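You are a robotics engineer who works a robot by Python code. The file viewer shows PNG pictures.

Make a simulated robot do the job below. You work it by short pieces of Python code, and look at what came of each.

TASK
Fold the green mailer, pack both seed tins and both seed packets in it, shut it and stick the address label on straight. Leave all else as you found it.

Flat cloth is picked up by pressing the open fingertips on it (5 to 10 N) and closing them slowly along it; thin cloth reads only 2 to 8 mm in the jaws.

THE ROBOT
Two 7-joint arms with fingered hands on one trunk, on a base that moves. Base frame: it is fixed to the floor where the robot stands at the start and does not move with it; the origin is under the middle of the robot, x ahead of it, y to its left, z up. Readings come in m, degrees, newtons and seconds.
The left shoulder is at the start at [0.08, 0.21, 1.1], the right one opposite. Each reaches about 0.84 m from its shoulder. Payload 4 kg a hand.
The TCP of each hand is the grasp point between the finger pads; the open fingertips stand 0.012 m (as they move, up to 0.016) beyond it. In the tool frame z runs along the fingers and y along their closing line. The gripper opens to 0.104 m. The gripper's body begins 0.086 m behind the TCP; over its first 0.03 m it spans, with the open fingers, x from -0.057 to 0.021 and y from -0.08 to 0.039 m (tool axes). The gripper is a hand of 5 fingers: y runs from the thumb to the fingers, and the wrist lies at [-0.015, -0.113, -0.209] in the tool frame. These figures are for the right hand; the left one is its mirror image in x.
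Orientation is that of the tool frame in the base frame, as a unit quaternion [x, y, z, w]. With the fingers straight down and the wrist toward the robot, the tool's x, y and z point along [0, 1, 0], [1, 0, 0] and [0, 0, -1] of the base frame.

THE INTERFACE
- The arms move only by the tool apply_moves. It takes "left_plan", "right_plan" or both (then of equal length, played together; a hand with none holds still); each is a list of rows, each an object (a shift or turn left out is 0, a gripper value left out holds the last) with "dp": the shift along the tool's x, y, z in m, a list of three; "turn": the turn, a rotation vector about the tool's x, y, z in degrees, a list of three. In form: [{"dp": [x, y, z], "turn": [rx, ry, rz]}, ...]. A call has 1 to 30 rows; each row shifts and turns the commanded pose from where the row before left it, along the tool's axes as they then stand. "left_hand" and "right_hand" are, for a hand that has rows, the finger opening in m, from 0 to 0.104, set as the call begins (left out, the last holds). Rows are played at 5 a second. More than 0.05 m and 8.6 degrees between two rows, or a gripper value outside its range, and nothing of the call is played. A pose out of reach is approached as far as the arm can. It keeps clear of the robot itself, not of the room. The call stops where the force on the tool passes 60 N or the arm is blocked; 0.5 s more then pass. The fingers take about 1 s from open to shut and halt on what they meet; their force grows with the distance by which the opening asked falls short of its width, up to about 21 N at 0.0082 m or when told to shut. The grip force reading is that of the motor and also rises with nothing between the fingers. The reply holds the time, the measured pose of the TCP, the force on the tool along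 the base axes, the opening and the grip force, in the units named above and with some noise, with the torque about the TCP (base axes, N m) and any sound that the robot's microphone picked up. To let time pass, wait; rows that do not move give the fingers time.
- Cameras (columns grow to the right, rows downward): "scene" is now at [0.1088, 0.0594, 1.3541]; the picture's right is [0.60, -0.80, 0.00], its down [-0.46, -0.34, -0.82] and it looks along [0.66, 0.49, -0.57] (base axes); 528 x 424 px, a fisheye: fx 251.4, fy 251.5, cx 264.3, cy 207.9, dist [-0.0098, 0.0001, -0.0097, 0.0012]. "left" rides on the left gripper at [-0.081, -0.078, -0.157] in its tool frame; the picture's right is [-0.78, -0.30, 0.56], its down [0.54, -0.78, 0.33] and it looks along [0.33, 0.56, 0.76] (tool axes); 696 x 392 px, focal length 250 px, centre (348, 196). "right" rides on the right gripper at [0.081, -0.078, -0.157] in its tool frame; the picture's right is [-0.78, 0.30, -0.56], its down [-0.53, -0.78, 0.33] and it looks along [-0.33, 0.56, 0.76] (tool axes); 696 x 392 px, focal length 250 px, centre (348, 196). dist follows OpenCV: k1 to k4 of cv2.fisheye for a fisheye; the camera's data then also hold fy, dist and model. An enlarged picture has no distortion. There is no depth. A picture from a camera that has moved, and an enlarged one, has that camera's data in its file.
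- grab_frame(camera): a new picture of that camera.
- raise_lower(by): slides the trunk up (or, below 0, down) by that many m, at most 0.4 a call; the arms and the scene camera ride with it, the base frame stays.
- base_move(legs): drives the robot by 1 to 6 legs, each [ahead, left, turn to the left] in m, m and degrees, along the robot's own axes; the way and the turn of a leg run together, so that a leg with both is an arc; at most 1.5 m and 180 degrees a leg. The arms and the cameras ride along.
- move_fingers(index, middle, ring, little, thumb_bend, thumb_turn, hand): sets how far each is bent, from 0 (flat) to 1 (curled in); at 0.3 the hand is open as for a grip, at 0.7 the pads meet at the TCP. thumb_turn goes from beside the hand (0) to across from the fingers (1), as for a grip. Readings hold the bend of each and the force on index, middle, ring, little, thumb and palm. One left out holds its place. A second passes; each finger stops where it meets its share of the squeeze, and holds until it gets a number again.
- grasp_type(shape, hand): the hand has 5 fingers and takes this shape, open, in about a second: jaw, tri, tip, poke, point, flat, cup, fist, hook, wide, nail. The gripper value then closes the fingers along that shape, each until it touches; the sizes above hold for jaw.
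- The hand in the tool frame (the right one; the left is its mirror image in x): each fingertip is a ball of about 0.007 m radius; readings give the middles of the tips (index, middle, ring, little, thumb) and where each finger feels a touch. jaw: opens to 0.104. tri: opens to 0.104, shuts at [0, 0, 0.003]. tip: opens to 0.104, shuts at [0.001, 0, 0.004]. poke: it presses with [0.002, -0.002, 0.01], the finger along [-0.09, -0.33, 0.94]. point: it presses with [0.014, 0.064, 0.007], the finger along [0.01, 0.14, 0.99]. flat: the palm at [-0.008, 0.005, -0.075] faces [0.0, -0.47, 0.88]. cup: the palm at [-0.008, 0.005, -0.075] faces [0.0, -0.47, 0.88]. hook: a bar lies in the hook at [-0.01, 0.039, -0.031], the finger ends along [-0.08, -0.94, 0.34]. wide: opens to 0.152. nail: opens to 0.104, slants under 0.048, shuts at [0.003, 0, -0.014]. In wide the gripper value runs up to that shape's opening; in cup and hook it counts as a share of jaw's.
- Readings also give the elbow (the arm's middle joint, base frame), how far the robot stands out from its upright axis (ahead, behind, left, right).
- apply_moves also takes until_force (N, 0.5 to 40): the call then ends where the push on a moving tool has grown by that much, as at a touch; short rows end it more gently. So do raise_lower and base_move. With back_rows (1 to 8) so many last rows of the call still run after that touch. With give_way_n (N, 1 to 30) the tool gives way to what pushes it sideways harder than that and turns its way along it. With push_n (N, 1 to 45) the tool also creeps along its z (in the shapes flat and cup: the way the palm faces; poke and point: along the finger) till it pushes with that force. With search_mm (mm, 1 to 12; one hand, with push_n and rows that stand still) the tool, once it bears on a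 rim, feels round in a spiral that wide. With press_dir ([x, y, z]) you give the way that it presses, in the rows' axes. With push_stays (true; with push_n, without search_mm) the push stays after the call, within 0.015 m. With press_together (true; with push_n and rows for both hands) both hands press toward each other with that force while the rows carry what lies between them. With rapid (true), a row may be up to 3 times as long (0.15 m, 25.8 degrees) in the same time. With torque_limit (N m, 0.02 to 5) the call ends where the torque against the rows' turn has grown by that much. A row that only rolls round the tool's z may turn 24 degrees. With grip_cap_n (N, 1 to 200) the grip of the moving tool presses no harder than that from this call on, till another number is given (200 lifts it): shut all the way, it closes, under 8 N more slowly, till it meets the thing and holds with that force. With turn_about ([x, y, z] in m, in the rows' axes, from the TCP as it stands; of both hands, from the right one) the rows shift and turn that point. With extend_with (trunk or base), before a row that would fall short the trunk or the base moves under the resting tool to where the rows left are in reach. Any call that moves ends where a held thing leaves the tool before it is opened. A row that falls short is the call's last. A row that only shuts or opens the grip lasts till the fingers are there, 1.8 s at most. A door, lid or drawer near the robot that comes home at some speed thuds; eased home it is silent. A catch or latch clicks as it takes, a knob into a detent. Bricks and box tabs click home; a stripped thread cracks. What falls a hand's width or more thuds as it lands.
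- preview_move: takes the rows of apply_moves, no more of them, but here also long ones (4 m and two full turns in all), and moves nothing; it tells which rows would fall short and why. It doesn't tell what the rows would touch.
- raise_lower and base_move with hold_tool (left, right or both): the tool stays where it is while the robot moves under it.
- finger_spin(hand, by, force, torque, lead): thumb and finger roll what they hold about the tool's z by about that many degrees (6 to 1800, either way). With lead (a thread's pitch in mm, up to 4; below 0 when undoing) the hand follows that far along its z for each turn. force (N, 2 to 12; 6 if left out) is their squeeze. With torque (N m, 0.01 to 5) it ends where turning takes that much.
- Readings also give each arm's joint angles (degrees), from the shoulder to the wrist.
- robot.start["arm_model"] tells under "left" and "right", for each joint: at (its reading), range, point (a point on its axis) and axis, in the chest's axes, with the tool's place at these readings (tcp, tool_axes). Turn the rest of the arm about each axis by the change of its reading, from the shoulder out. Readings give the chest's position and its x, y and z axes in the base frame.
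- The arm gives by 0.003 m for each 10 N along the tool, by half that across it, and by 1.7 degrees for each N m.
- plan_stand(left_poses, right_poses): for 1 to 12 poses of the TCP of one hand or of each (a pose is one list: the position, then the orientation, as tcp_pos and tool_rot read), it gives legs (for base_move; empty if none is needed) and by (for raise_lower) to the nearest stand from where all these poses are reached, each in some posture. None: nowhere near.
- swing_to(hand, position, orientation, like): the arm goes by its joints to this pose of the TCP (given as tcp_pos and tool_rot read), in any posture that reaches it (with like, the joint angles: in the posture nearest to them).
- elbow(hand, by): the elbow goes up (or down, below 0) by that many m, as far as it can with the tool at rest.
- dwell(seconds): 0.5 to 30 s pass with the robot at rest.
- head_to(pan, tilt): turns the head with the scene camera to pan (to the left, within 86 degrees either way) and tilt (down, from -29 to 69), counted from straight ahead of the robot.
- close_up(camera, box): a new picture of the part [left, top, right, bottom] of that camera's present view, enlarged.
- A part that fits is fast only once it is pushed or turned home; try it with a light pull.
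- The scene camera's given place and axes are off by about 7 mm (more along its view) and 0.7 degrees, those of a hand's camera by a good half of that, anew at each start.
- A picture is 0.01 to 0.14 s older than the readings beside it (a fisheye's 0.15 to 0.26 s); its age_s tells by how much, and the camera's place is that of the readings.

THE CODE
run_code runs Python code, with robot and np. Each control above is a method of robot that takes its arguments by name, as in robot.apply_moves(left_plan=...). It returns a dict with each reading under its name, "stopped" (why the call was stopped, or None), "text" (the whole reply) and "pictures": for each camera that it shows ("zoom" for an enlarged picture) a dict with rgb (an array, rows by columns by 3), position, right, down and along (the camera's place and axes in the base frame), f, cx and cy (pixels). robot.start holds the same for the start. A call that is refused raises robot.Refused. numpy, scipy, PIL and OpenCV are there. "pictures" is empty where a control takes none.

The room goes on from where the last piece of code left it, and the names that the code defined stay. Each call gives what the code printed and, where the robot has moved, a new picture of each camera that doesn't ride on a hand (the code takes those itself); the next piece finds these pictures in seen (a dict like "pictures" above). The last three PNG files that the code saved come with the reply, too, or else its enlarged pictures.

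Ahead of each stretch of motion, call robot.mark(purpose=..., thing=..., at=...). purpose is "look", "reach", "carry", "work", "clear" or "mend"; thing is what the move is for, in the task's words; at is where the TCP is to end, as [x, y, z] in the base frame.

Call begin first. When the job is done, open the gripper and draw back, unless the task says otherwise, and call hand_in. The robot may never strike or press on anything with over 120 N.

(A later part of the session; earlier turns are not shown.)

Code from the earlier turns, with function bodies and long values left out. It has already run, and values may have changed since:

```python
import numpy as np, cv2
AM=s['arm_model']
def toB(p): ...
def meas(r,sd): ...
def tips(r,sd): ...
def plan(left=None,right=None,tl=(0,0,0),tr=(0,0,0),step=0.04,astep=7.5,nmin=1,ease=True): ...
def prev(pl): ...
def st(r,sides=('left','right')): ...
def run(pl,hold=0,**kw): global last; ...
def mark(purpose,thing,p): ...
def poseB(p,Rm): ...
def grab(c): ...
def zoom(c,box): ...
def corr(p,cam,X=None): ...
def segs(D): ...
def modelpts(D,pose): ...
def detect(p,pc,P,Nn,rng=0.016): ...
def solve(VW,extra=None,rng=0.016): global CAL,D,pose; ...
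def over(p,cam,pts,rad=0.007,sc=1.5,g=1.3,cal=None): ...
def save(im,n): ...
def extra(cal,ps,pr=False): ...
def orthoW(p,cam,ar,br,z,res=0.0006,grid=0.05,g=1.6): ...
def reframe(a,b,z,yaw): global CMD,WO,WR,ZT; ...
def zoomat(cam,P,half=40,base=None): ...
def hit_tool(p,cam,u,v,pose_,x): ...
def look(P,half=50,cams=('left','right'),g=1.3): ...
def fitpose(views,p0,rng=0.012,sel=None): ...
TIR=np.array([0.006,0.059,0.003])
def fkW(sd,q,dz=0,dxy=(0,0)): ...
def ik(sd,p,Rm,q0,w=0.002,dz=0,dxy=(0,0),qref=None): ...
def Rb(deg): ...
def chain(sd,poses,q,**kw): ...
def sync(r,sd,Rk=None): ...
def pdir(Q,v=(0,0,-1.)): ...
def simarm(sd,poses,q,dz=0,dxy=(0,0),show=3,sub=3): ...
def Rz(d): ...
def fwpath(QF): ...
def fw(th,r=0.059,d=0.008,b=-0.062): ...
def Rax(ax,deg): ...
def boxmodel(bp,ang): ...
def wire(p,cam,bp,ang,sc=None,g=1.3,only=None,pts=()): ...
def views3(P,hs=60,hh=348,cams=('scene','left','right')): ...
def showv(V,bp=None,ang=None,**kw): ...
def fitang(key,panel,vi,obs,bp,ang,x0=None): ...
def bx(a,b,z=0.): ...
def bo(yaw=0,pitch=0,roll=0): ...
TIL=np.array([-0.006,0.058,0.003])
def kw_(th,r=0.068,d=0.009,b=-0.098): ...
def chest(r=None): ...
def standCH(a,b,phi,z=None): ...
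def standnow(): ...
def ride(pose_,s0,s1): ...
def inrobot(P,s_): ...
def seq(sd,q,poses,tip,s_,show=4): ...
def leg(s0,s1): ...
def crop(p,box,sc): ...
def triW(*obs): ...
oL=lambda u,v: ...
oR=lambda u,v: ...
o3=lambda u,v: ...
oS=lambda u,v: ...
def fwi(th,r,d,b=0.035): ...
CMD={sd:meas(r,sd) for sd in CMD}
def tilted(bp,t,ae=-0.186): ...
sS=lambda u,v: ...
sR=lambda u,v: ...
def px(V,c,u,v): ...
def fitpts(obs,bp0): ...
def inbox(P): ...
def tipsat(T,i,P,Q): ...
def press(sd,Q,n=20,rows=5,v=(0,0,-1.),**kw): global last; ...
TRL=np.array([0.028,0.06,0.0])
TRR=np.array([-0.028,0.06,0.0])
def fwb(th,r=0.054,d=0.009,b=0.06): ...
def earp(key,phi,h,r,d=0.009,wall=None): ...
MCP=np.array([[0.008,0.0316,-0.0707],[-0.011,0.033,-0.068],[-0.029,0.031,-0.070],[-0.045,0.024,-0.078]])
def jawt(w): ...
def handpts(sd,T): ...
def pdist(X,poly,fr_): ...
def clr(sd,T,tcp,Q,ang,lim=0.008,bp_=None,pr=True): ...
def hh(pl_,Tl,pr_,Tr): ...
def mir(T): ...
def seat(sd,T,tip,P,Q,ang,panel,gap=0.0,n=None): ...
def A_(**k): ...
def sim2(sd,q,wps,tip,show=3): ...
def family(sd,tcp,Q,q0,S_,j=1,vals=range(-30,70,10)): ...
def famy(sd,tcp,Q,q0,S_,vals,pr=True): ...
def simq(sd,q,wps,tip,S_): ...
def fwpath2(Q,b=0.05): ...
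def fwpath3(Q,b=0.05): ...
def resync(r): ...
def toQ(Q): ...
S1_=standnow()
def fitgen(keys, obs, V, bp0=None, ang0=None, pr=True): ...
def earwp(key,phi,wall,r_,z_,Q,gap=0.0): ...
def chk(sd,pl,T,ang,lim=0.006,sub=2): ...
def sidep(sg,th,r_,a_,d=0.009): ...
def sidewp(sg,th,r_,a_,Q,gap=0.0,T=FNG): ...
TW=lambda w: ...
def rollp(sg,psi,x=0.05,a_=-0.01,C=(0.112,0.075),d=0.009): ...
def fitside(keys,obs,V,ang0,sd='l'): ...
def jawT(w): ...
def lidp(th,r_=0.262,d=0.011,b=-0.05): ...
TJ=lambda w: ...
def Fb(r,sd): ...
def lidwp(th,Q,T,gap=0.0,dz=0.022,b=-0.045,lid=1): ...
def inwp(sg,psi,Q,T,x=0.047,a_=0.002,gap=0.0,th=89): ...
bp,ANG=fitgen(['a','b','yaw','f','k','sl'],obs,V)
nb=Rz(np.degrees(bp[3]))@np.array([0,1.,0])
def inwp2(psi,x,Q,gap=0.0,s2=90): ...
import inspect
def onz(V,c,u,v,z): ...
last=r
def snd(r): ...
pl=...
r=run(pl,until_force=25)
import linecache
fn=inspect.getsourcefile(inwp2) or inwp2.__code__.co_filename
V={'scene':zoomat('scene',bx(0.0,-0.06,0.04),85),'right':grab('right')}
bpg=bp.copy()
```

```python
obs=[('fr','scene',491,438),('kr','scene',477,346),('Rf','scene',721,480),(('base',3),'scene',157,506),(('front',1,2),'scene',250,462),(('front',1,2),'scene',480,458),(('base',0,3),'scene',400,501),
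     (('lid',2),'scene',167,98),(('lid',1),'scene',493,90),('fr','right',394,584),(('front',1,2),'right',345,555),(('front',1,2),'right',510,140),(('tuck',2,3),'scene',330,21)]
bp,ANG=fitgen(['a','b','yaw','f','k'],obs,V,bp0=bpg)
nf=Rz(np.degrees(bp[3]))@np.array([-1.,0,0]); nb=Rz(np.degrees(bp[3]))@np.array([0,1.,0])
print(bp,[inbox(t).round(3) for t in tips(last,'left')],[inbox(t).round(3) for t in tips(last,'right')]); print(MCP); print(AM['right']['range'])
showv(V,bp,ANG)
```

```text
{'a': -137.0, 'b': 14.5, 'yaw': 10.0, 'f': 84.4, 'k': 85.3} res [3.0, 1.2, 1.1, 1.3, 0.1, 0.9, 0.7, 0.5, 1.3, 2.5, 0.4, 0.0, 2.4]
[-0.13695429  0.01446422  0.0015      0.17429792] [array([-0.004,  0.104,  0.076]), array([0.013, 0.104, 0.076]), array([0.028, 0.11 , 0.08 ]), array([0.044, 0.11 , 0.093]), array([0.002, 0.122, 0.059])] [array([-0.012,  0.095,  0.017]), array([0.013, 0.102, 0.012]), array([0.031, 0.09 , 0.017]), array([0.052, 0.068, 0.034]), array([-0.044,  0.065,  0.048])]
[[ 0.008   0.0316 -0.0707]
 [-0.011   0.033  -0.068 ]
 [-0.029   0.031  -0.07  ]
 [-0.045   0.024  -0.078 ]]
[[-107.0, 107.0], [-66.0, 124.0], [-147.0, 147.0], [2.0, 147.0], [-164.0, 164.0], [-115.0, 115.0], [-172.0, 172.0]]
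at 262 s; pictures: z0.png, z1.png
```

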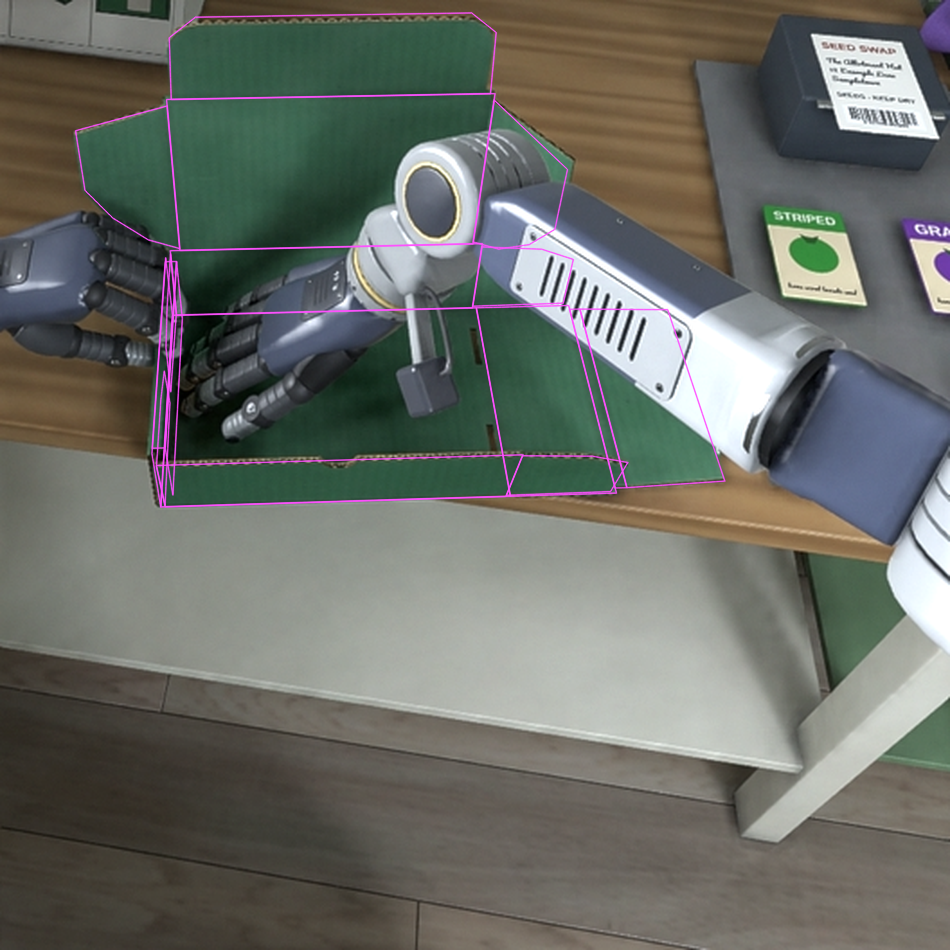

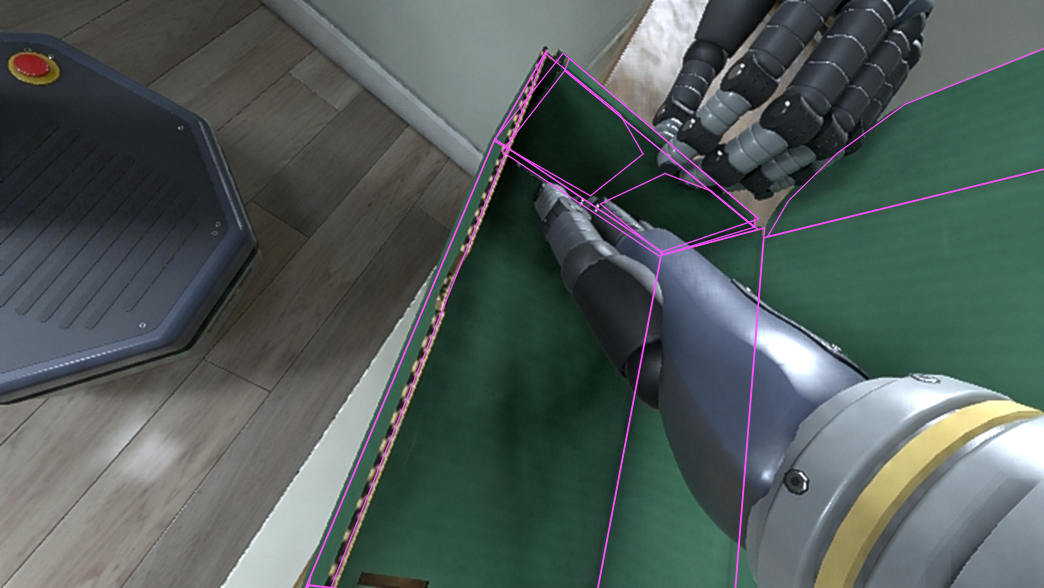

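```python
FLAT=np.array([[0.0119,0.0958,-0.0234],[-0.0104,0.1045,-0.018],[-0.0320,0.0976,-0.0235],[-0.0545,0.0758,-0.0365],[0.042,0.055,-0.0465]])
ANG.update(wr=44)
def earw(key,phi,r_,z_,Q,fi=1,gap=0.0,T=None,pr=True):
    T=FLAT if T is None else T; tip=T[fi]; a=A_(**{key:phi})
    P1=earp(key,phi,0.0,r_,0.0); P2=earp(key,phi,0.06,r_,0.0); P=P1+(P2-P1)*(z_-P1[2])/(P2[2]-P1[2])
    n=-boxmodel(bp,a)[1][key][1][:,2]; n[2]=0; n/=np.linalg.norm(n)
    P=seat('right',T,tip,P+n*0.008,Q,a,key,gap,n=n); tcp=P-Q@tip
    if pr: print(key,phi,inbox(tcp+Q@T[1]).round(3),clr('right',T,tcp,Q,a,0.015))
    return (tcp+Q@T[1],Q)
EK=[earw('ekr',0,0.05,0.04,bo(76,-20),0,0.008),earw('ekr',30,0.052,0.041,bo(76,-20),0),earw('ekr',60,0.054,0.042,bo(70,-20),0),earw('ekr',90,0.05,0.038,bo(60,-20)),earw('ekr',115,0.052,0.038,bo(48,-20)),earw('ekr',140,0.054,0.038,bo(35,-20)),earw('ekr',160,0.054,0.038,bo(24,-20))]
ANG['ekr']=85
EF=[earw('efr',0,0.05,0.038,bo(22,-15),1,0.008),earw('efr',30,0.05,0.038,bo(32,-16)),earw('efr',60,0.052,0.038,bo(46,-18)),earw('efr',90,0.054,0.038,bo(60,-20)),earw('efr',115,0.056,0.042,bo(72,-20),0),earw('efr',140,0.056,0.042,bo(80,-22),0),earw('efr',160,0.056,0.042,bo(84,-24),0)]
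ANG['ekr']=0
app=[(bx(0.012,0.07,0.022),bo(83,-10)),(bx(0.012,-0.02,0.05),bo(82,-12)),(bx(0.014,-0.13,0.066),bo(80,-16)),(bx(0.04,-0.2,0.062),bo(78,-18)),(bx(0.10,-0.205,0.052),bo(76,-20)),(bx(0.118,-0.18,0.04),bo(76,-20)),EK[0]]
pl=plan(right=app,tr=FLAT[1],step=0.04); chk('right',pl,FLAT,ANG,0.02)
q,t=simq('right',np.array(last['right_joint angles']),app,FLAT[1],S1_);print(t)
q,t=simq('right',q,EK[1:],FLAT[1],S1_);print(t)
q,t=simq('right',q,[(bx(0.0,-0.14,0.05),bo(24,-18)),(bx(-0.10,-0.2,0.05),bo(22,-15))]+EF[:1],FLAT[1],S1_);print(t)
q,t=simq('right',q,EF[1:],FLAT[1],S1_);print(t)
print([ (w[0]).round(3) for w in app])
```

```text
ekr 0 [ 0.12  -0.163  0.032] {'ekr': ('i5', 8)}
ekr 30 [ 0.082 -0.162  0.033] {'ekr': ('i7', 0)}
ekr 60 [ 0.058 -0.15   0.034] {'ekr': ('i7', 0)}
ekr 90 [ 0.027 -0.127  0.038] {'ekr': ('i7', 0)}
ekr 115 [ 0.027 -0.099  0.038] {'ekr': ('m7', 0)}
ekr 140 [ 0.037 -0.078  0.038] {'ekr': ('m7', 0)}
ekr 160 [ 0.051 -0.066  0.038] {'back': ('r7', 14), 'ekr': ('m7', 0)}
efr 0 [-0.098 -0.164  0.038] {'efr': ('r7', 8)}
efr 30 [-0.06  -0.161  0.038] {'efr': ('m7', 0)}
efr 60 [-0.037 -0.147  0.038] {'efr': ('m7', 0)}
efr 90 [-0.024 -0.128  0.038] {'front': ('t8', 14), 'efr': ('i7', 0)}
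efr 115 [-0.001 -0.099  0.034] {'front': ('t8', 11), 'efr': ('i7', 0), 'ekr': ('r5', -8)}
efr 140 [-0.011 -0.076  0.034] {'front': ('t8', 6), 'efr': ('t8', 0), 'ekr': ('l6', 5)}
efr 160 [-0.029 -0.061  0.034] {'front': ('t8', 0), 'efr': ('i7', 0)}
right 12 rows {'base': ('m7', 6, 'row1'), 'back': ('l7', 18, 'row1'), 'efl': ('m7', 19, 'row1'), 'ekl': ('m7', 14, 'row1'), 'sl': ('m7', 17, 'row1'), 's3l': ('m7', 9, 'row1'), 'bench': ('m7', 8, 'row1'), 'wr': ('l0', -3, 'row6'), 'ekr': ('i7', 2, 'row11')}
ey0.28 err0.021 q4min2 marg36 q[ 10.  72. -67.   2.  86. -72. -95.]
ey0.32 err0.000 q4min15 marg41 q[ 36.  49. -81.  80.  44. -74.  16.]
ey0.37 err0.000 q4min83 marg9 q[  96.   40. -116.  113.   34.  -70.    4.]
ey0.39 err0.000 q4min69 marg17 q[ 38.  60. -87.  71.  71. -75. -54.]
[array([-0.137,  0.085,  0.022]), array([-0.122, -0.003,  0.05 ]), array([-0.101, -0.111,  0.066]), array([-0.063, -0.176,  0.062]), array([-0.003, -0.17 ,  0.052]), array([ 0.01 , -0.142,  0.04 ]), array([ 0.01 , -0.125,  0.032])]
at 262 s; pictures: none, as the robot has not moved
```

```python
def rotabout(pose,C,deg,sh=(0,0,0)): return (C+Rz(deg)@(pose[0]-C)+np.array(sh),Rz(deg)@pose[1])
QP=bo(78,-4)
th=bx(-0.068,-0.062,0.05); tcp1=th-QP@FLAT[4]
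print([inbox(tcp1+QP@t).round(3) for t in FLAT],clr('right',FLAT,tcp1,QP,ANG,0.02))
wp=[(bx(0.012,0.075,0.019),bo(83,-9)),(bx(0.004,0.02,0.022),bo(80,-6)),(tcp1+QP@FLAT[1],QP)]
pl=plan(right=wp,tr=FLAT[1],step=0.03); chk('right',pl,FLAT,ANG,0.012)
q,t=simq('right',np.array(last['right_joint angles']),wp,FLAT[1],S1_);print(t)
C=bx(0.0,0.116,0); mL=meas(last,'left'); L0=(mL[0]+np.array([0,0,-0.0015]),CMD['left'][1]); L1=rotabout(L0,C,-8)
q,t=simq('left',np.array(last['left_joint angles']),[L0,L1],np.zeros(3),S1_);print(t)
```

```text
[array([-0.03 , -0.03 ,  0.024]), array([-0.007, -0.027,  0.018]), array([ 0.013, -0.037,  0.024]), array([ 0.031, -0.062,  0.039]), array([-0.068, -0.062,  0.05 ])] {'base': ('m7', 9), 'front': ('t8', 2), 'efr': ('t4', 11), 'bench': ('m7', 11)}
right 6 rows {'base': ('m7', 5, 'row1'), 'ekl': ('m7', 11, 'row1'), 's3l': ('m7', 6, 'row1'), 'bench': ('m7', 7, 'row1'), 'front': ('t8', 2, 'row6'), 'efr': ('t4', 11, 'row6')}
ey0.30 err0.000 q4min53 marg50 q[ 41.  46. -77.  62.  77. -65. -70.]
ey0.25 err0.086 q4min2 marg16 q[  15.   63.   15.    2.   57.  -98. -132.]
at 262 s; pictures: none, as the robot has not moved
```

```python
R1=(tcp1,QP); arc=[rotabout((tcp1+nf*0.003,QP),C,d) for d in (-4,-8.5)]
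mark('reach','green mailer front wall',tcp1)
pl=plan(right=wp,tr=FLAT[1],step=0.028,left=[L0])
pl['left']=[pl['left'][min(2*i+1,len(pl['left'])-1)] for i in range(len(pl['left']))]
r=run(pl)
print([inbox(t).round(3) for t in tips(r,'left')],[inbox(t).round(3) for t in tips(r,'right')])
if not r['stopped']:
    mark('work','green mailer',arc[-1][0])
    r=run(plan(right=arc,step=0.008,astep=3),until_force=6); st(r,['left'])
V={'scene':zoomat('scene',bx(0.0,-0.06,0.04),85),'right':grab('right')}
bpg=bp.copy(); bpg[:2]=(C+Rz(-8)@(np.r_[bp[:2],0]-C))[:2]; bpg[3]-=np.radians(8)
showv(V,bpg,ANG)
```

```text
t 264.0 stopped: None
  left p [-0.1541  0.1266  0.0767] err [0.6 2.7 4.8] 0.5deg F [ 0.6 -0.9  6.1] w 0.009 ff [5.9, 5.9, 0.1, 0.0, 6.5, 0.0] q [8.6, 43.5, 20.2, 23.9, 61.9, -101.1, -116.3] elb [-0.43  0.23  0.24]
  right p [-0.155  -0.117   0.0094] err [-1.8  0.9  2. ] 0.1deg F [0.4 0.2 0.1] w 0.0001 ff [0.1, 0.0, 0.0, 0.0, 0.0, 0.1] q [42.8, 46.0, -78.4, 64.6, 76.5, -65.3, -68.5] elb [-0.4  -0.37  0.27]
  + left_touch [[-0.0048, 0.0007, 0.0023], [0.0113, -0.0001, 0.003], None, None, [-0.0002, -0.0155, 0.0077]]
  + left joints allow a turn about the tool's z of [10.0, -250.0]
  + right joints allow a turn about the tool's z of [230.0, -90.0]
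[array([-0.003,  0.109,  0.079]), array([0.014, 0.108, 0.079]), array([0.03 , 0.113, 0.082]), array([0.046, 0.112, 0.095]), array([0.003, 0.124, 0.061])] [array([-0.032, -0.029,  0.026]), array([-0.008, -0.026,  0.017]), array([ 0.011, -0.036,  0.027]), array([ 0.03 , -0.061,  0.04 ]), array([-0.067, -0.06 ,  0.052])]
t 266.2 stopped: None
  right p [-0.1929 -0.115   0.009 ] err [-0.2  0.9  1.6] 0.4deg F [ 0.5 -1.1  0.1] w 0.0001 ff [0.1, 0.1, 0.0, 0.0, 1.3, 0.0] q [53.5, 39.9, -84.9, 77.8, 66.1, -62.7, -54.5] elb [-0.44 -0.38  0.24]
  + left_touch [[-0.0045, 0.0002, 0.0021], [0.0112, 0.0011, 0.0033], [0.0315, 0.0026, 0.0052], None, [0.0002, -0.016, 0.0072]]
  + right_touch [None, None, None, None, [0.0469, 0.0535, -0.0452]]
  + right joints allow a turn about the tool's z of [170.0, -130.0]
t 266.2 stopped: None
  left p [-0.1554  0.127   0.0752] err [-0.7  3.1  3.3] 0.6deg F [-2.1 -0.1  7.2] w 0.0096 ff [3.3, 5.2, 3.1, 0.1, 7.2, 0.0] q [8.7, 43.7, 20.0, 23.6, 61.7, -101.2, -116.4] elb [-0.44  0.23  0.24]
  + left_touch [[-0.0045, 0.0002, 0.0021], [0.0112, 0.0011, 0.0033], [0.0315, 0.0026, 0.0052], None, [0.0002, -0.016, 0.0072]]
  + right_touch [None, None, None, None, [0.0469, 0.0535, -0.0452]]
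  + right joints allow a turn about the tool's z of [170.0, -130.0]
at 266 s; pictures: scene, z0.png, z1.png
```

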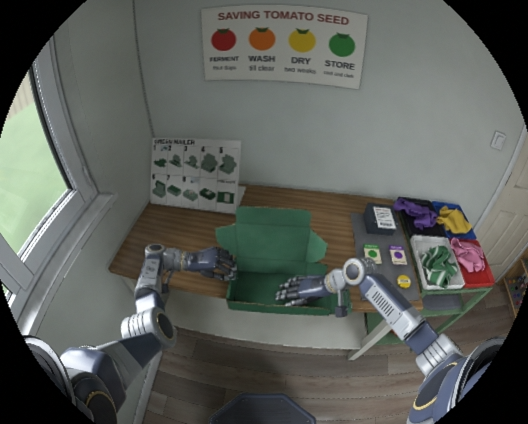

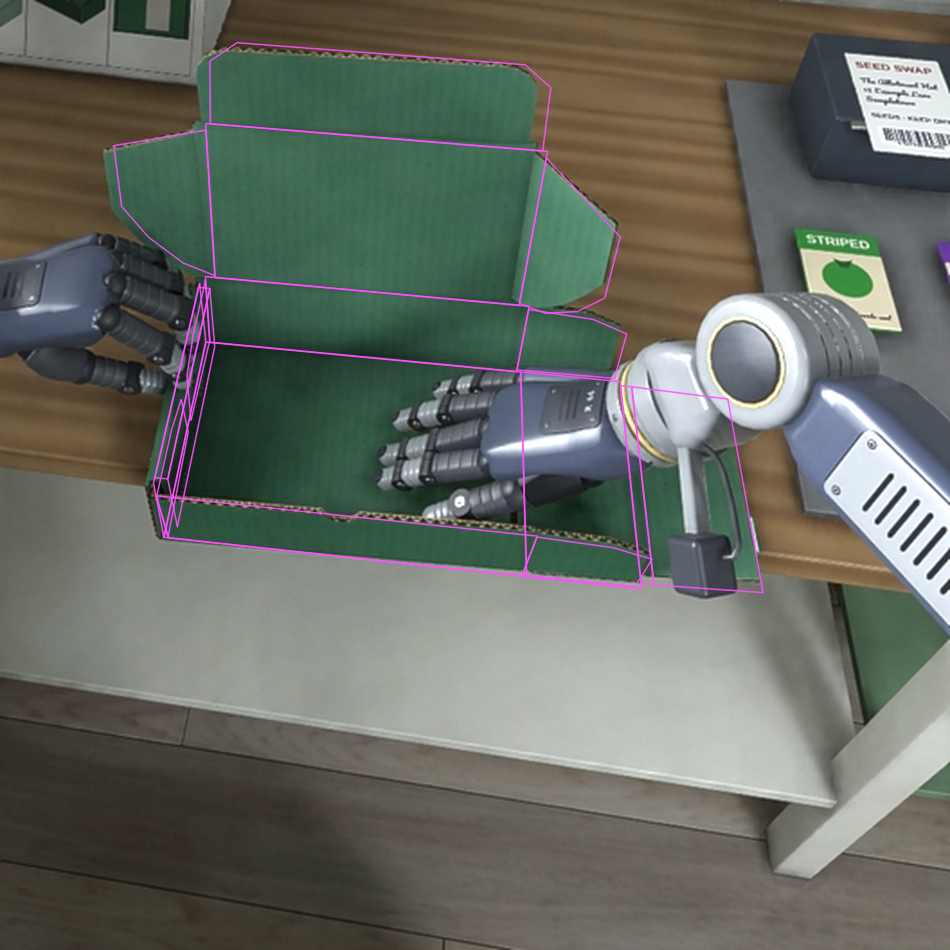

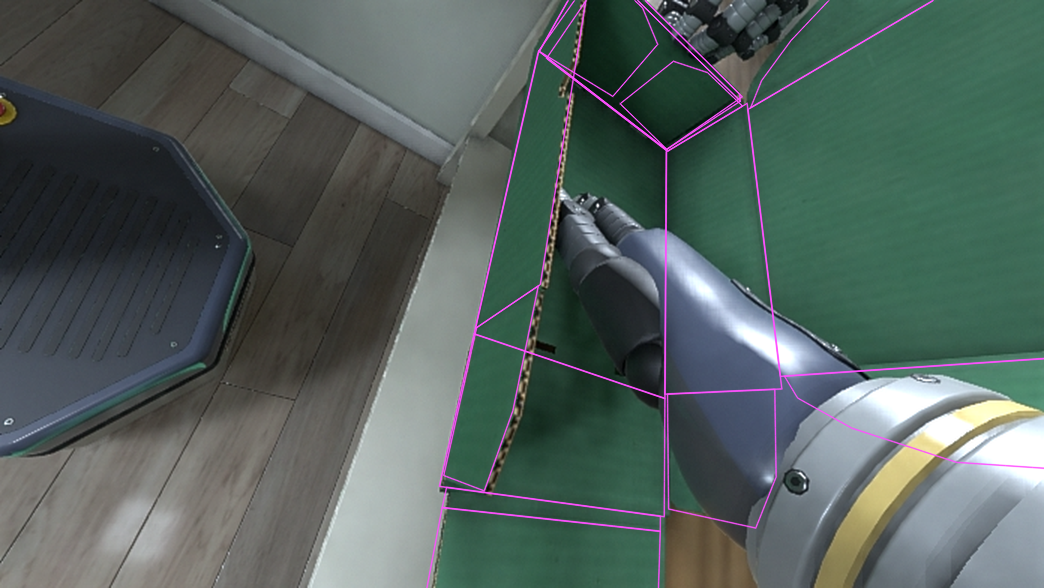

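```python
obs=[('Rf','scene',757,581),(('base',3),'scene',159,537),(('front',1,2),'scene',250,504),(('front',1,2),'scene',480,524),(('base',0,3),'scene',400,561),
     (('lid',2),'scene',199,124),(('lid',1),'scene',535,147),(('front',1,2),'right',542,295),(('front',1,2),'right',578,40),(('tuck',2,3),'scene',360,54),(('base',2),'right',665,150),(('base',0,3),'right',500,222),(('wr',4),'scene',614,226),(('wl',4),'scene',105,151),(('ekr',2),'scene',621,330)]
bp,ANG=fitgen(['a','b','yaw','f','k','wr','wl','ekr'],obs,V,bp0=bpg)
def setn():
    global nf,nb
    nf=Rz(np.degrees(bp[3]))@np.array([-1.,0,0]); nb=Rz(np.degrees(bp[3]))@np.array([0,1.,0])
setn(); ANG['ekr']=0
EK=[earw('ekr',0,0.05,0.04,bo(72,-18),0,0.008),earw('ekr',30,0.052,0.041,bo(74,-19),0),earw('ekr',60,0.054,0.042,bo(70,-20),0),earw('ekr',90,0.05,0.038,bo(60,-20)),earw('ekr',115,0.052,0.038,bo(48,-20)),earw('ekr',140,0.054,0.038,bo(36,-20)),earw('ekr',160,0.054,0.038,bo(27,-20))]
ANG['ekr']=85
EF=[earw('efr',0,0.04,0.036,bo(48,-20),1,0.008),earw('efr',30,0.047,0.038,bo(50,-21)),earw('efr',60,0.052,0.038,bo(55,-23)),earw('efr',90,0.054,0.044,bo(62,-25),0),earw('efr',115,0.056,0.046,bo(68,-27),0),earw('efr',140,0.056,0.048,bo(74,-30),0),earw('efr',160,0.056,0.049,bo(78,-31),0)]
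ANG['ekr']=0
app=[(bx(-0.003,-0.075,0.03),bo(74,-8)),(bx(0.004,-0.15,0.045),bo(72,-14)),(bx(0.04,-0.21,0.05),bo(70,-17)),(bx(0.10,-0.215,0.045),bo(70,-18)),(bx(0.122,-0.19,0.036),bo(72,-18)),EK[0]]
pl=plan(right=app,tr=FLAT[1],step=0.04); chk('right',pl,FLAT,ANG,0.02)
q,t=simq('right',np.array(last['right_joint angles']),app,FLAT[1],S1_);print(t)
q,t=simq('right',q,EK[1:],FLAT[1],S1_);print(t)
rnd=[(bx(0.032,-0.085,0.04),bo(34,-20)),(bx(0.005,-0.14,0.05),bo(45,-20)),(bx(-0.04,-0.2,0.055),bo(50,-20)),(bx(-0.10,-0.2,0.048),bo(50,-20)),EF[0]]
q,t=simq('right',q,rnd,FLAT[1],S1_);print(t)
q,t=simq('right',q,EF[1:],FLAT[1],S1_);print(t)
print([w[0].round(3) for w in app])
```

```text
{'a': -151.8, 'b': 15.8, 'yaw': 2.8, 'f': 83.7, 'k': 85.4, 'wr': 40.7, 'wl': 4.2, 'ekr': 1.3} res [0.9, 0.6, 0.7, 1.0, 0.5, 0.4, 1.8, 0.4, 0.5, 1.1, 3.8, 1.4, 1.4, 0.0, 0.4]
ekr 0 [ 0.121 -0.165  0.032] {'ekr': ('i5', 8)}
ekr 30 [ 0.082 -0.163  0.033] {'ekr': ('i7', 0)}
ekr 60 [ 0.058 -0.15   0.034] {'ekr': ('i7', 0)}
ekr 90 [ 0.027 -0.127  0.038] {'ekr': ('i7', 0)}
ekr 115 [ 0.027 -0.099  0.038] {'ekr': ('m7', 0)}
ekr 140 [ 0.036 -0.078  0.038] {'ekr': ('m7', 0)}
ekr 160 [ 0.051 -0.066  0.038] {'back': ('r7', 13), 'ekr': ('m7', 0), 'wr': ('l5', 14)}
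efr 0 [-0.108 -0.154  0.036] {'efr': ('r7', 8)}
efr 30 [-0.065 -0.161  0.038] {'efr': ('r7', 0)}
efr 60 [-0.037 -0.147  0.038] {'efr': ('m7', 0)}
efr 90 [-0.003 -0.128  0.035] {'efr': ('i7', 0), 'ekr': ('m7', 4)}
efr 115 [-0.002 -0.101  0.037] {'front': ('t8', 15), 'efr': ('i7', 0), 'ekr': ('r6', -4)}
efr 140 [-0.015 -0.078  0.039] {'front': ('t8', 10), 'efr': ('i7', 0), 'ekr': ('l7', 6)}
efr 160 [-0.03  -0.064  0.04 ] {'front': ('t8', 10), 'efr': ('i7', 0)}
right 10 rows {'base': ('m7', 11, 'row1'), 'front': ('t8', -2, 'row1'), 'efr': ('t5', 6, 'row1'), 'bench': ('m7', 13, 'row1'), 'ekr': ('i5', 8, 'row10')}
ey0.38 err0.000 q4min42 marg39 q[ 35.  61. -73.  43.  76. -71. -65.]
ey0.36 err0.000 q4min50 marg37 q[ 38.  44. -81.  86.  37. -78.  21.]
ey0.37 err0.000 q4min89 marg11 q[  94.   41. -114.  114.   41.  -78.  -14.]
ey0.38 err0.000 q4min83 marg17 q[ 39.  55. -85.  84.  57. -86. -30.]
[array([-0.151, -0.059,  0.03 ]), array([-0.14 , -0.134,  0.045]), array([-0.102, -0.192,  0.05 ]), array([-0.041, -0.194,  0.045]), array([-0.021, -0.168,  0.036]), array([-0.023, -0.143,  0.032])]
at 266 s; pictures: none, as the robot has not moved
```

```python
mark('reach','green mailer back right ear',EK[0][0]-EK[0][1]@FLAT[1])
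pl=plan(right=app,tr=FLAT[1],step=0.036)
Lp=(CMD['left'][0]+np.array([0,0,-0.004]),CMD['left'][1]); pl['left']=[Lp]*len(pl['right'])
r=run(pl)
if not r['stopped']:
    mark('work','green mailer back right ear',EK[-1][0]-EK[-1][1]@FLAT[1])
    r=run(plan(right=EK[1:6],tr=FLAT[1],step=0.02))
    if not r['stopped']: r=run(plan(right=EK[6:],tr=FLAT[1],step=0.008,ease=False),until_force=2.5)
print([inbox(t).round(3) for t in tips(r,'right')],Fb(r,'right'))
V={'scene':zoomat('scene',bx(0.0,-0.06,0.04),60),'right':grab('right')}; showv(V,bp,A_(ekr=160))
```

```text
t 268.7 stopped: None
  right p [-0.0607 -0.2405  0.0511] err [-0.5  0.7  3.8] 0.5deg F [ 0.8 -0.2 -0.1] w 0.0001 ff [0.0, 0.0, 0.0, 0.0, 0.0, 0.0] q [36.4, 61.5, -73.8, 44.9, 75.5, -71.4, -63.8] elb [-0.34 -0.38  0.33]
  left p [-0.1548  0.1284  0.076 ] err [-0.1  4.5  8.1] 0.8deg F [-2.4  1.6 13.9] w 0.0087 ff [6.0, 7.6, 8.6, 0.1, 15.4, 0.0] q [8.8, 43.9, 20.0, 23.4, 61.8, -101.3, -116.8] elb [-0.43  0.23  0.24]
  + left_touch [[-0.0037, -0.0013, 0.001], [0.012, 0.0007, 0.0023], [0.0301, -0.0006, 0.0041], None, [-0.0004, -0.017, 0.006]]
  + left joints allow a turn about the tool's z of [10.0, -250.0]
  + right joints allow a turn about the tool's z of [170.0, -30.0]
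t 271.5 stopped: None
  right p [-0.2008 -0.116   0.0591] err [-1.5  1.5  2.3] 0.5deg F [-0.6  0.2 -0.3] w 0.0001 ff [0.0, 0.6, 0.0, 0.0, 0.1, 0.0] q [45.5, 45.2, -84.4, 89.8, 41.8, -77.3, 9.7] elb [-0.41 -0.38  0.26]
  + left_touch [[-0.0057, -0.001, 0.0005], [0.0113, 0.0001, 0.0006], [0.0308, 0.0001, 0.0038], None, [-0.0005, -0.0159, 0.006]]
  + right_touch [None, [-0.0063, 0.112, -0.0171], None, None, None]
  + right joints allow a turn about the tool's z of [80.0, -120.0]
t 273.0 stopped: None
  right p [-0.1949 -0.0895  0.0588] err [-1.9  1.   2. ] 0.4deg F [-0.6 -0.7 -0.2] w 0.0001 ff [0.0, 0.5, 0.0, 0.0, 0.0, 0.1] q [38.9, 44.4, -81.1, 87.5, 37.4, -78.7, 21.5] elb [-0.4  -0.36  0.26]
  + left_touch [[-0.0058, -0.0006, 0.0012], [0.0111, -0.0005, 0.0022], [0.0277, -0.0007, 0.0033], None, [0.0007, -0.0175, 0.0057]]
  + right_touch [None, [-0.0142, 0.1157, -0.0212], None, None, None]
  + right joints allow a turn about the tool's z of [140.0, -110.0]
[array([ 0.034, -0.048,  0.048]), array([ 0.054, -0.063,  0.044]), array([ 0.055, -0.086,  0.048]), array([ 0.051, -0.115,  0.067]), array([-0.004, -0.036,  0.084])] [-0.7 -0.7 -0.2]
at 273 s; pictures: scene, z0.png, z1.png
```

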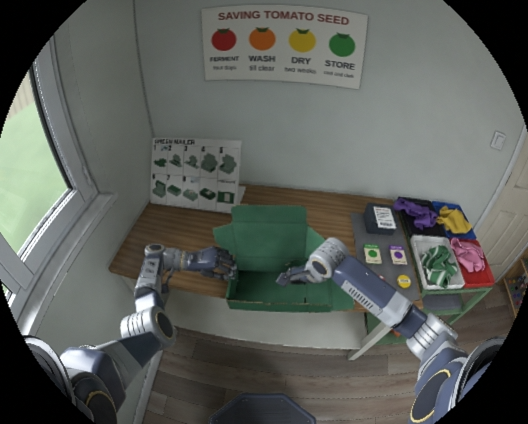

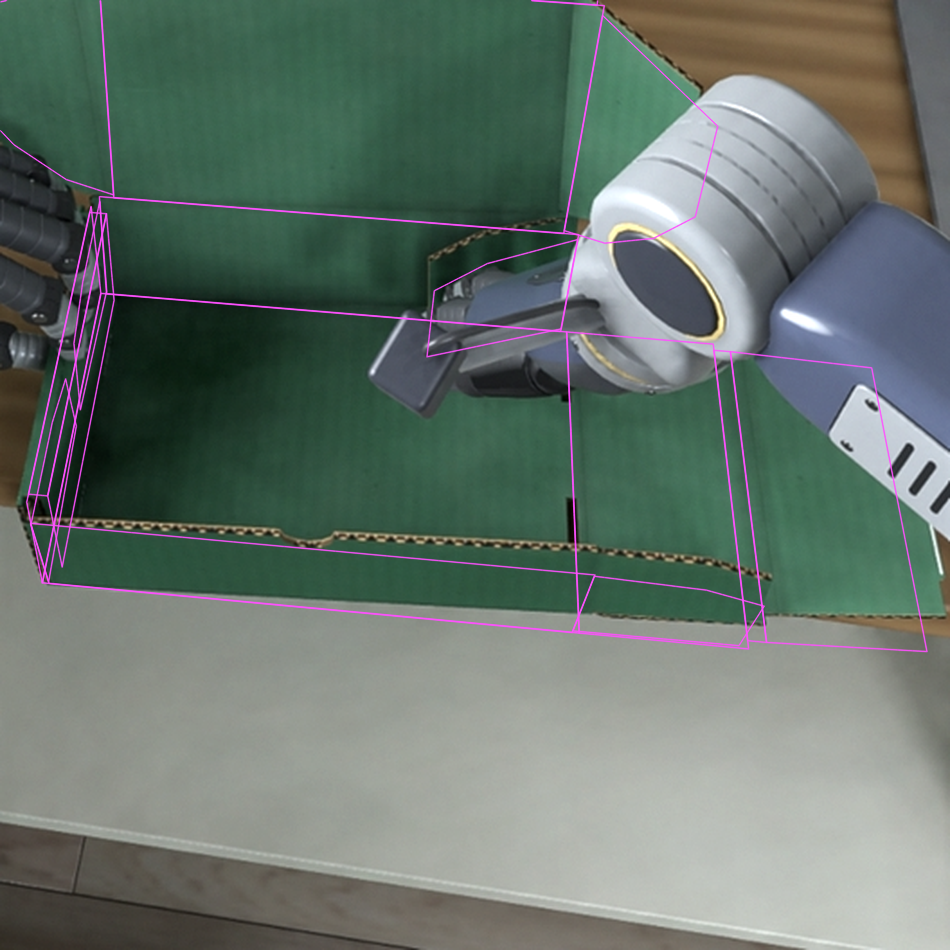

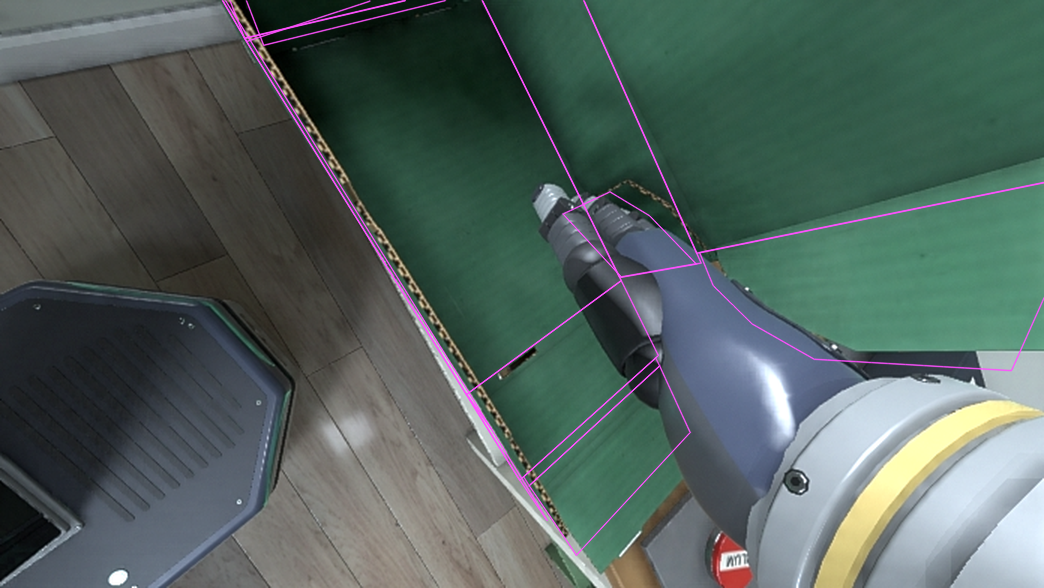

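```python
obs=[('Rf','scene',944,616),(('base',3),'scene',43,583),(('front',1,2),'scene',200,528),(('front',1,2),'scene',520,545),(('base',0,3),'scene',400,602),(('front',1,2),'right',425,305),(('front',1,2),'right',300,103),
     (('ekr',2),'scene',429,257),(('ekr',3),'right',628,182),(('lid',0),'right',700,247),(('efr',2),'scene',771,577),(('wr',4),'scene',700,92)]
bp,ANG=fitgen(['a','b','yaw','f','k','ekr','efr','wr'],obs,V,ang0=A_(ekr=160)); setn()
ANG['ekr']=85; ANG['efr']=0
EF=[earw('efr',0,0.04,0.036,bo(46,-20),1,0.008),earw('efr',30,0.047,0.037,bo(48,-21)),earw('efr',60,0.052,0.037,bo(53,-23)),earw('efr',90,0.054,0.043,bo(60,-25),0),earw('efr',115,0.056,0.044,bo(66,-27),0),earw('efr',140,0.056,0.046,bo(72,-30),0),earw('efr',160,0.056,0.047,bo(76,-31),0)]
rnd=[(bx(0.03,-0.085,0.04),bo(33,-20)),(bx(0.008,-0.135,0.042),bo(46,-20)),(bx(-0.03,-0.205,0.048),bo(52,-20)),(bx(-0.10,-0.21,0.044),bo(50,-20)),(bx(-0.116,-0.18,0.038),bo(47,-20)),EF[0]]
pl=plan(right=rnd,tr=FLAT[1],step=0.035); chk('right',pl,FLAT,ANG,0.015)
q,t=simq('right',np.array(last['right_joint angles']),rnd,FLAT[1],S1_);print(t)
```

```text
{'a': -149.1, 'b': 15.5, 'yaw': 4.9, 'f': 85.3, 'k': 83.1, 'ekr': 168.7, 'efr': 0.7, 'wr': 44.1} res [4.7, 1.7, 0.7, 0.8, 1.1, 2.5, 0.6, 1.7, 22.9, 3.5, 0.7, 1.8]
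efr 0 [-0.107 -0.154  0.036] {'efr': ('r7', 8)}
efr 30 [-0.063 -0.16   0.037] {'efr': ('r7', 0)}
efr 60 [-0.036 -0.147  0.037] {'efr': ('m7', 0)}
efr 90 [-0.002 -0.128  0.034] {'efr': ('i7', 0), 'ekr': ('m7', 5)}
efr 115 [-0.001 -0.102  0.035] {'front': ('t8', 13), 'efr': ('i7', 0), 'ekr': ('r5', -6)}
efr 140 [-0.013 -0.079  0.037] {'front': ('t8', 8), 'efr': ('i7', 0), 'ekr': ('l7', 4)}
efr 160 [-0.029 -0.065  0.038] {'front': ('t8', 8), 'efr': ('i7', 0)}
right 11 rows {'ekr': ('r5', -7, 'row2'), 'efr': ('i7', 8, 'row7')}
ey0.37 err0.000 q4min89 marg9 q[  93.   40. -110.  112.   42.  -79.  -17.]
at 273 s; pictures: none, as the robot has not moved
```

```python
mark('reach','green mailer front right ear',EF[0][0]-EF[0][1]@FLAT[1])
r=run(pl)
print([inbox(t).round(3) for t in tips(r,'right')],Fb(r,'right'),Fb(r,'left'))
V={'scene':zoomat('scene',bx(0.0,-0.06,0.04),66),'right':grab('right')}; showv(V,bp,ANG)
```

```text
t 275.9 stopped: None
  right p [-0.316  -0.2208  0.0595] err [-0.2  0.7  4.7] 0.4deg F [ 0.3 -0.   0. ] w 0.0001 ff [0.0, 0.1, 0.1, 0.0, 0.1, 0.0] q [91.3, 43.5, -111.5, 113.3, 43.4, -76.8, -13.4] elb [-0.55 -0.45  0.26]
  + left_touch [[-0.0056, -0.001, 0.001], [0.0112, 0.0003, 0.0019], [0.0279, 0.0001, 0.0026], None, [-0.0001, -0.0171, 0.0059]]
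  + right joints allow a turn about the tool's z of [150.0, -190.0]
[array([-0.127, -0.143,  0.048]), array([-0.104, -0.153,  0.042]), array([-0.094, -0.172,  0.049]), array([-0.089, -0.2  ,  0.068]), array([-0.167, -0.143,  0.084])] [ 0.3 -0.1  0. ] [ 0.9  0.9 13.6]
at 276 s; pictures: scene, z0.png, z1.png
```

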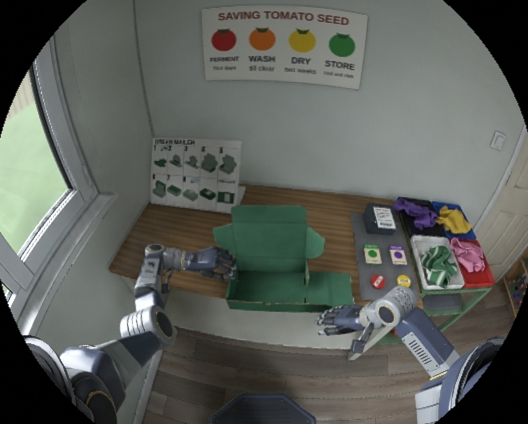

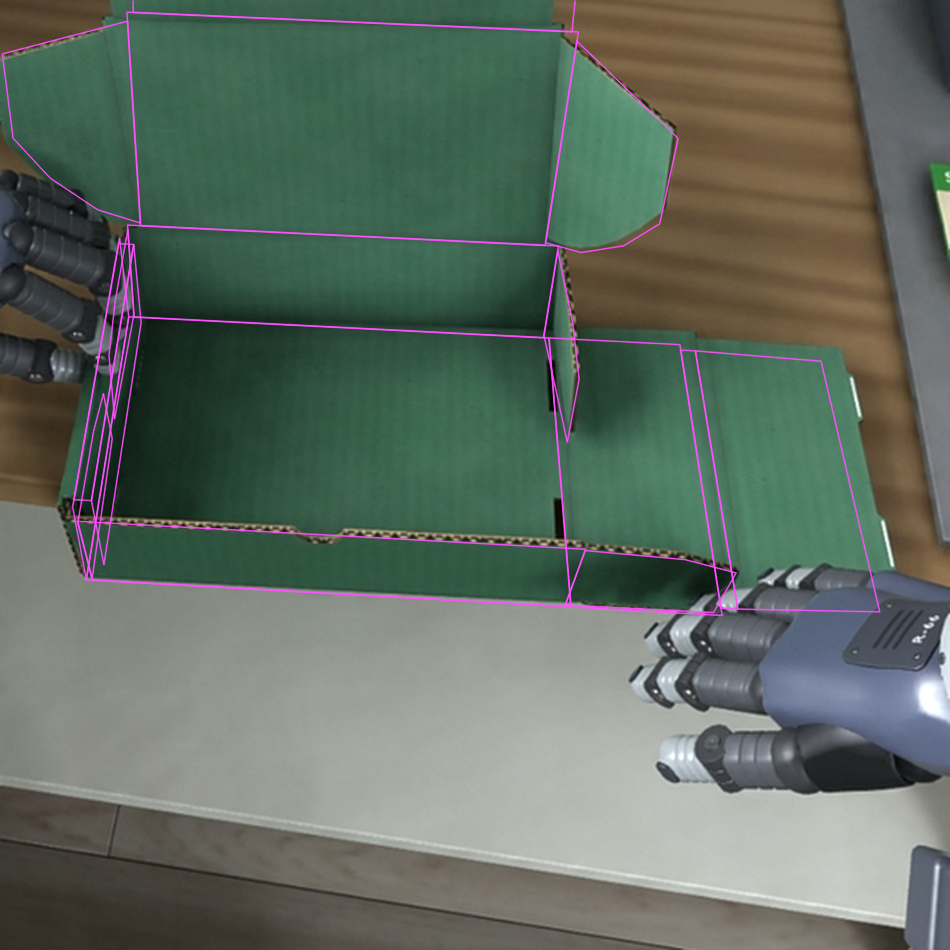

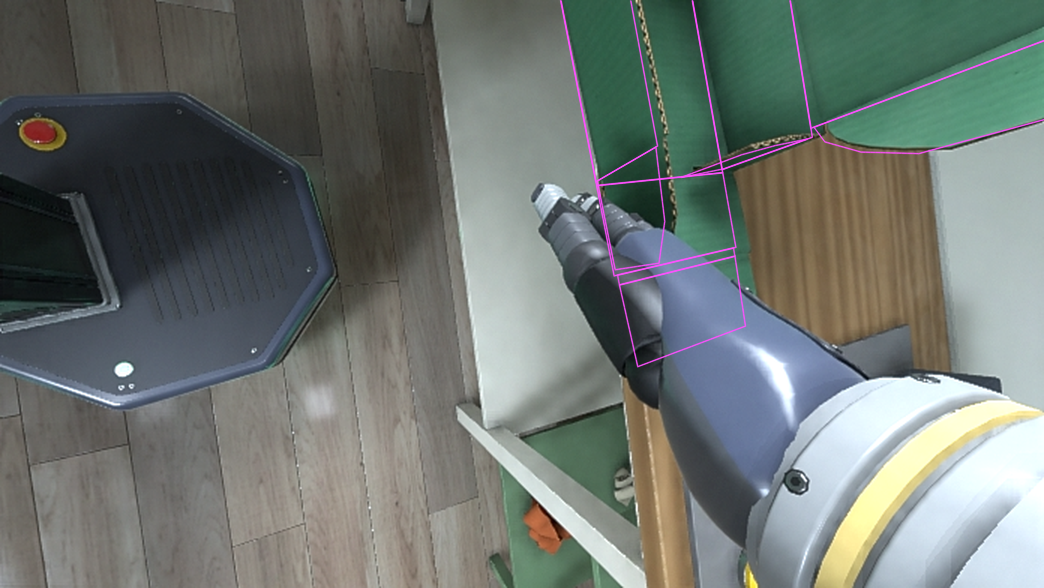

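```python
EF2=[(w[0]+np.array([0,0,0.006]),w[1]) for w in EF]
mark('work','green mailer front right ear',EF2[-1][0]-EF2[-1][1]@FLAT[1])
r=run(plan(right=EF2[1:6],tr=FLAT[1],step=0.02))
if not r['stopped']: r=run(plan(right=[EF2[6],(EF2[6][0]+nf*0.012,EF2[6][1])],tr=FLAT[1],step=0.008,ease=False),until_force=3)
print([inbox(t).round(3) for t in tips(r,'right')],Fb(r,'right'),Fb(r,'left'))
V={'scene':zoomat('scene',bx(0.0,-0.06,0.04),70),'right':grab('right'),'left':grab('left')}; showv(V,bp,A_(efr=165))
```

```text
t 278.4 stopped: None
  right p [-0.1881 -0.1726  0.0815] err [ -0.2 -14.    1.9] 1.6deg F [ -3.6 -35.2   3.3] w 0.0958 ff [34.1, 1.1, 0.0, 0.1, 0.0, 0.0] q [42.0, 57.0, -85.2, 81.8, 59.1, -84.6, -29.8] elb [-0.37 -0.39  0.31]
  + left_touch [[-0.0046, -0.0072, -0.0005], None, None, None, [0.0075, -0.024, 0.0051]]
  + right_touch [[0.013, 0.0735, -0.0383], [-0.0065, 0.1174, -0.0225], None, None, None]
  + right joints allow a turn about the tool's z of [200.0, -90.0]
t 279.4 stopped: stopped in row 2 (right hand): the force on the tool changed by as much as was asked; the commanded pose now lies on the row's line, as far along as the tool got
  right p [-0.1874 -0.1794  0.0797] err [0. 0. 0.] 0.0deg F [ -2.8 -17.3  -1.2] w 0.0958 ff [17.0, 0.9, 0.0, 0.1, 0.1, 0.0] q [41.3, 57.6, -86.2, 81.7, 58.1, -86.1, -29.3] elb [-0.36 -0.39  0.31]
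  + left_touch [None, None, None, None, [0.0078, -0.0228, 0.0064]]
  + right_touch [[0.0096, 0.0984, -0.0295], [-0.0075, 0.1107, -0.0281], None, None, None]
  + right joints allow a turn about the tool's z of [200.0, -90.0]
  + stopped in row 2 (right hand) the force on the tool changed by as much as was asked; the commanded pose now lies on the row's line, as far along as the tool got
[array([-0.037, -0.1  ,  0.045]), array([-0.014, -0.1  ,  0.037]), array([ 0.006, -0.113,  0.045]), array([ 0.024, -0.129,  0.067]), array([-0.071, -0.109,  0.086])] [ -4.3 -16.9  -1.2] [ 4.4 16.5  0.8]
at 280 s; pictures: scene, z0.png, z1.png, z2.png
```

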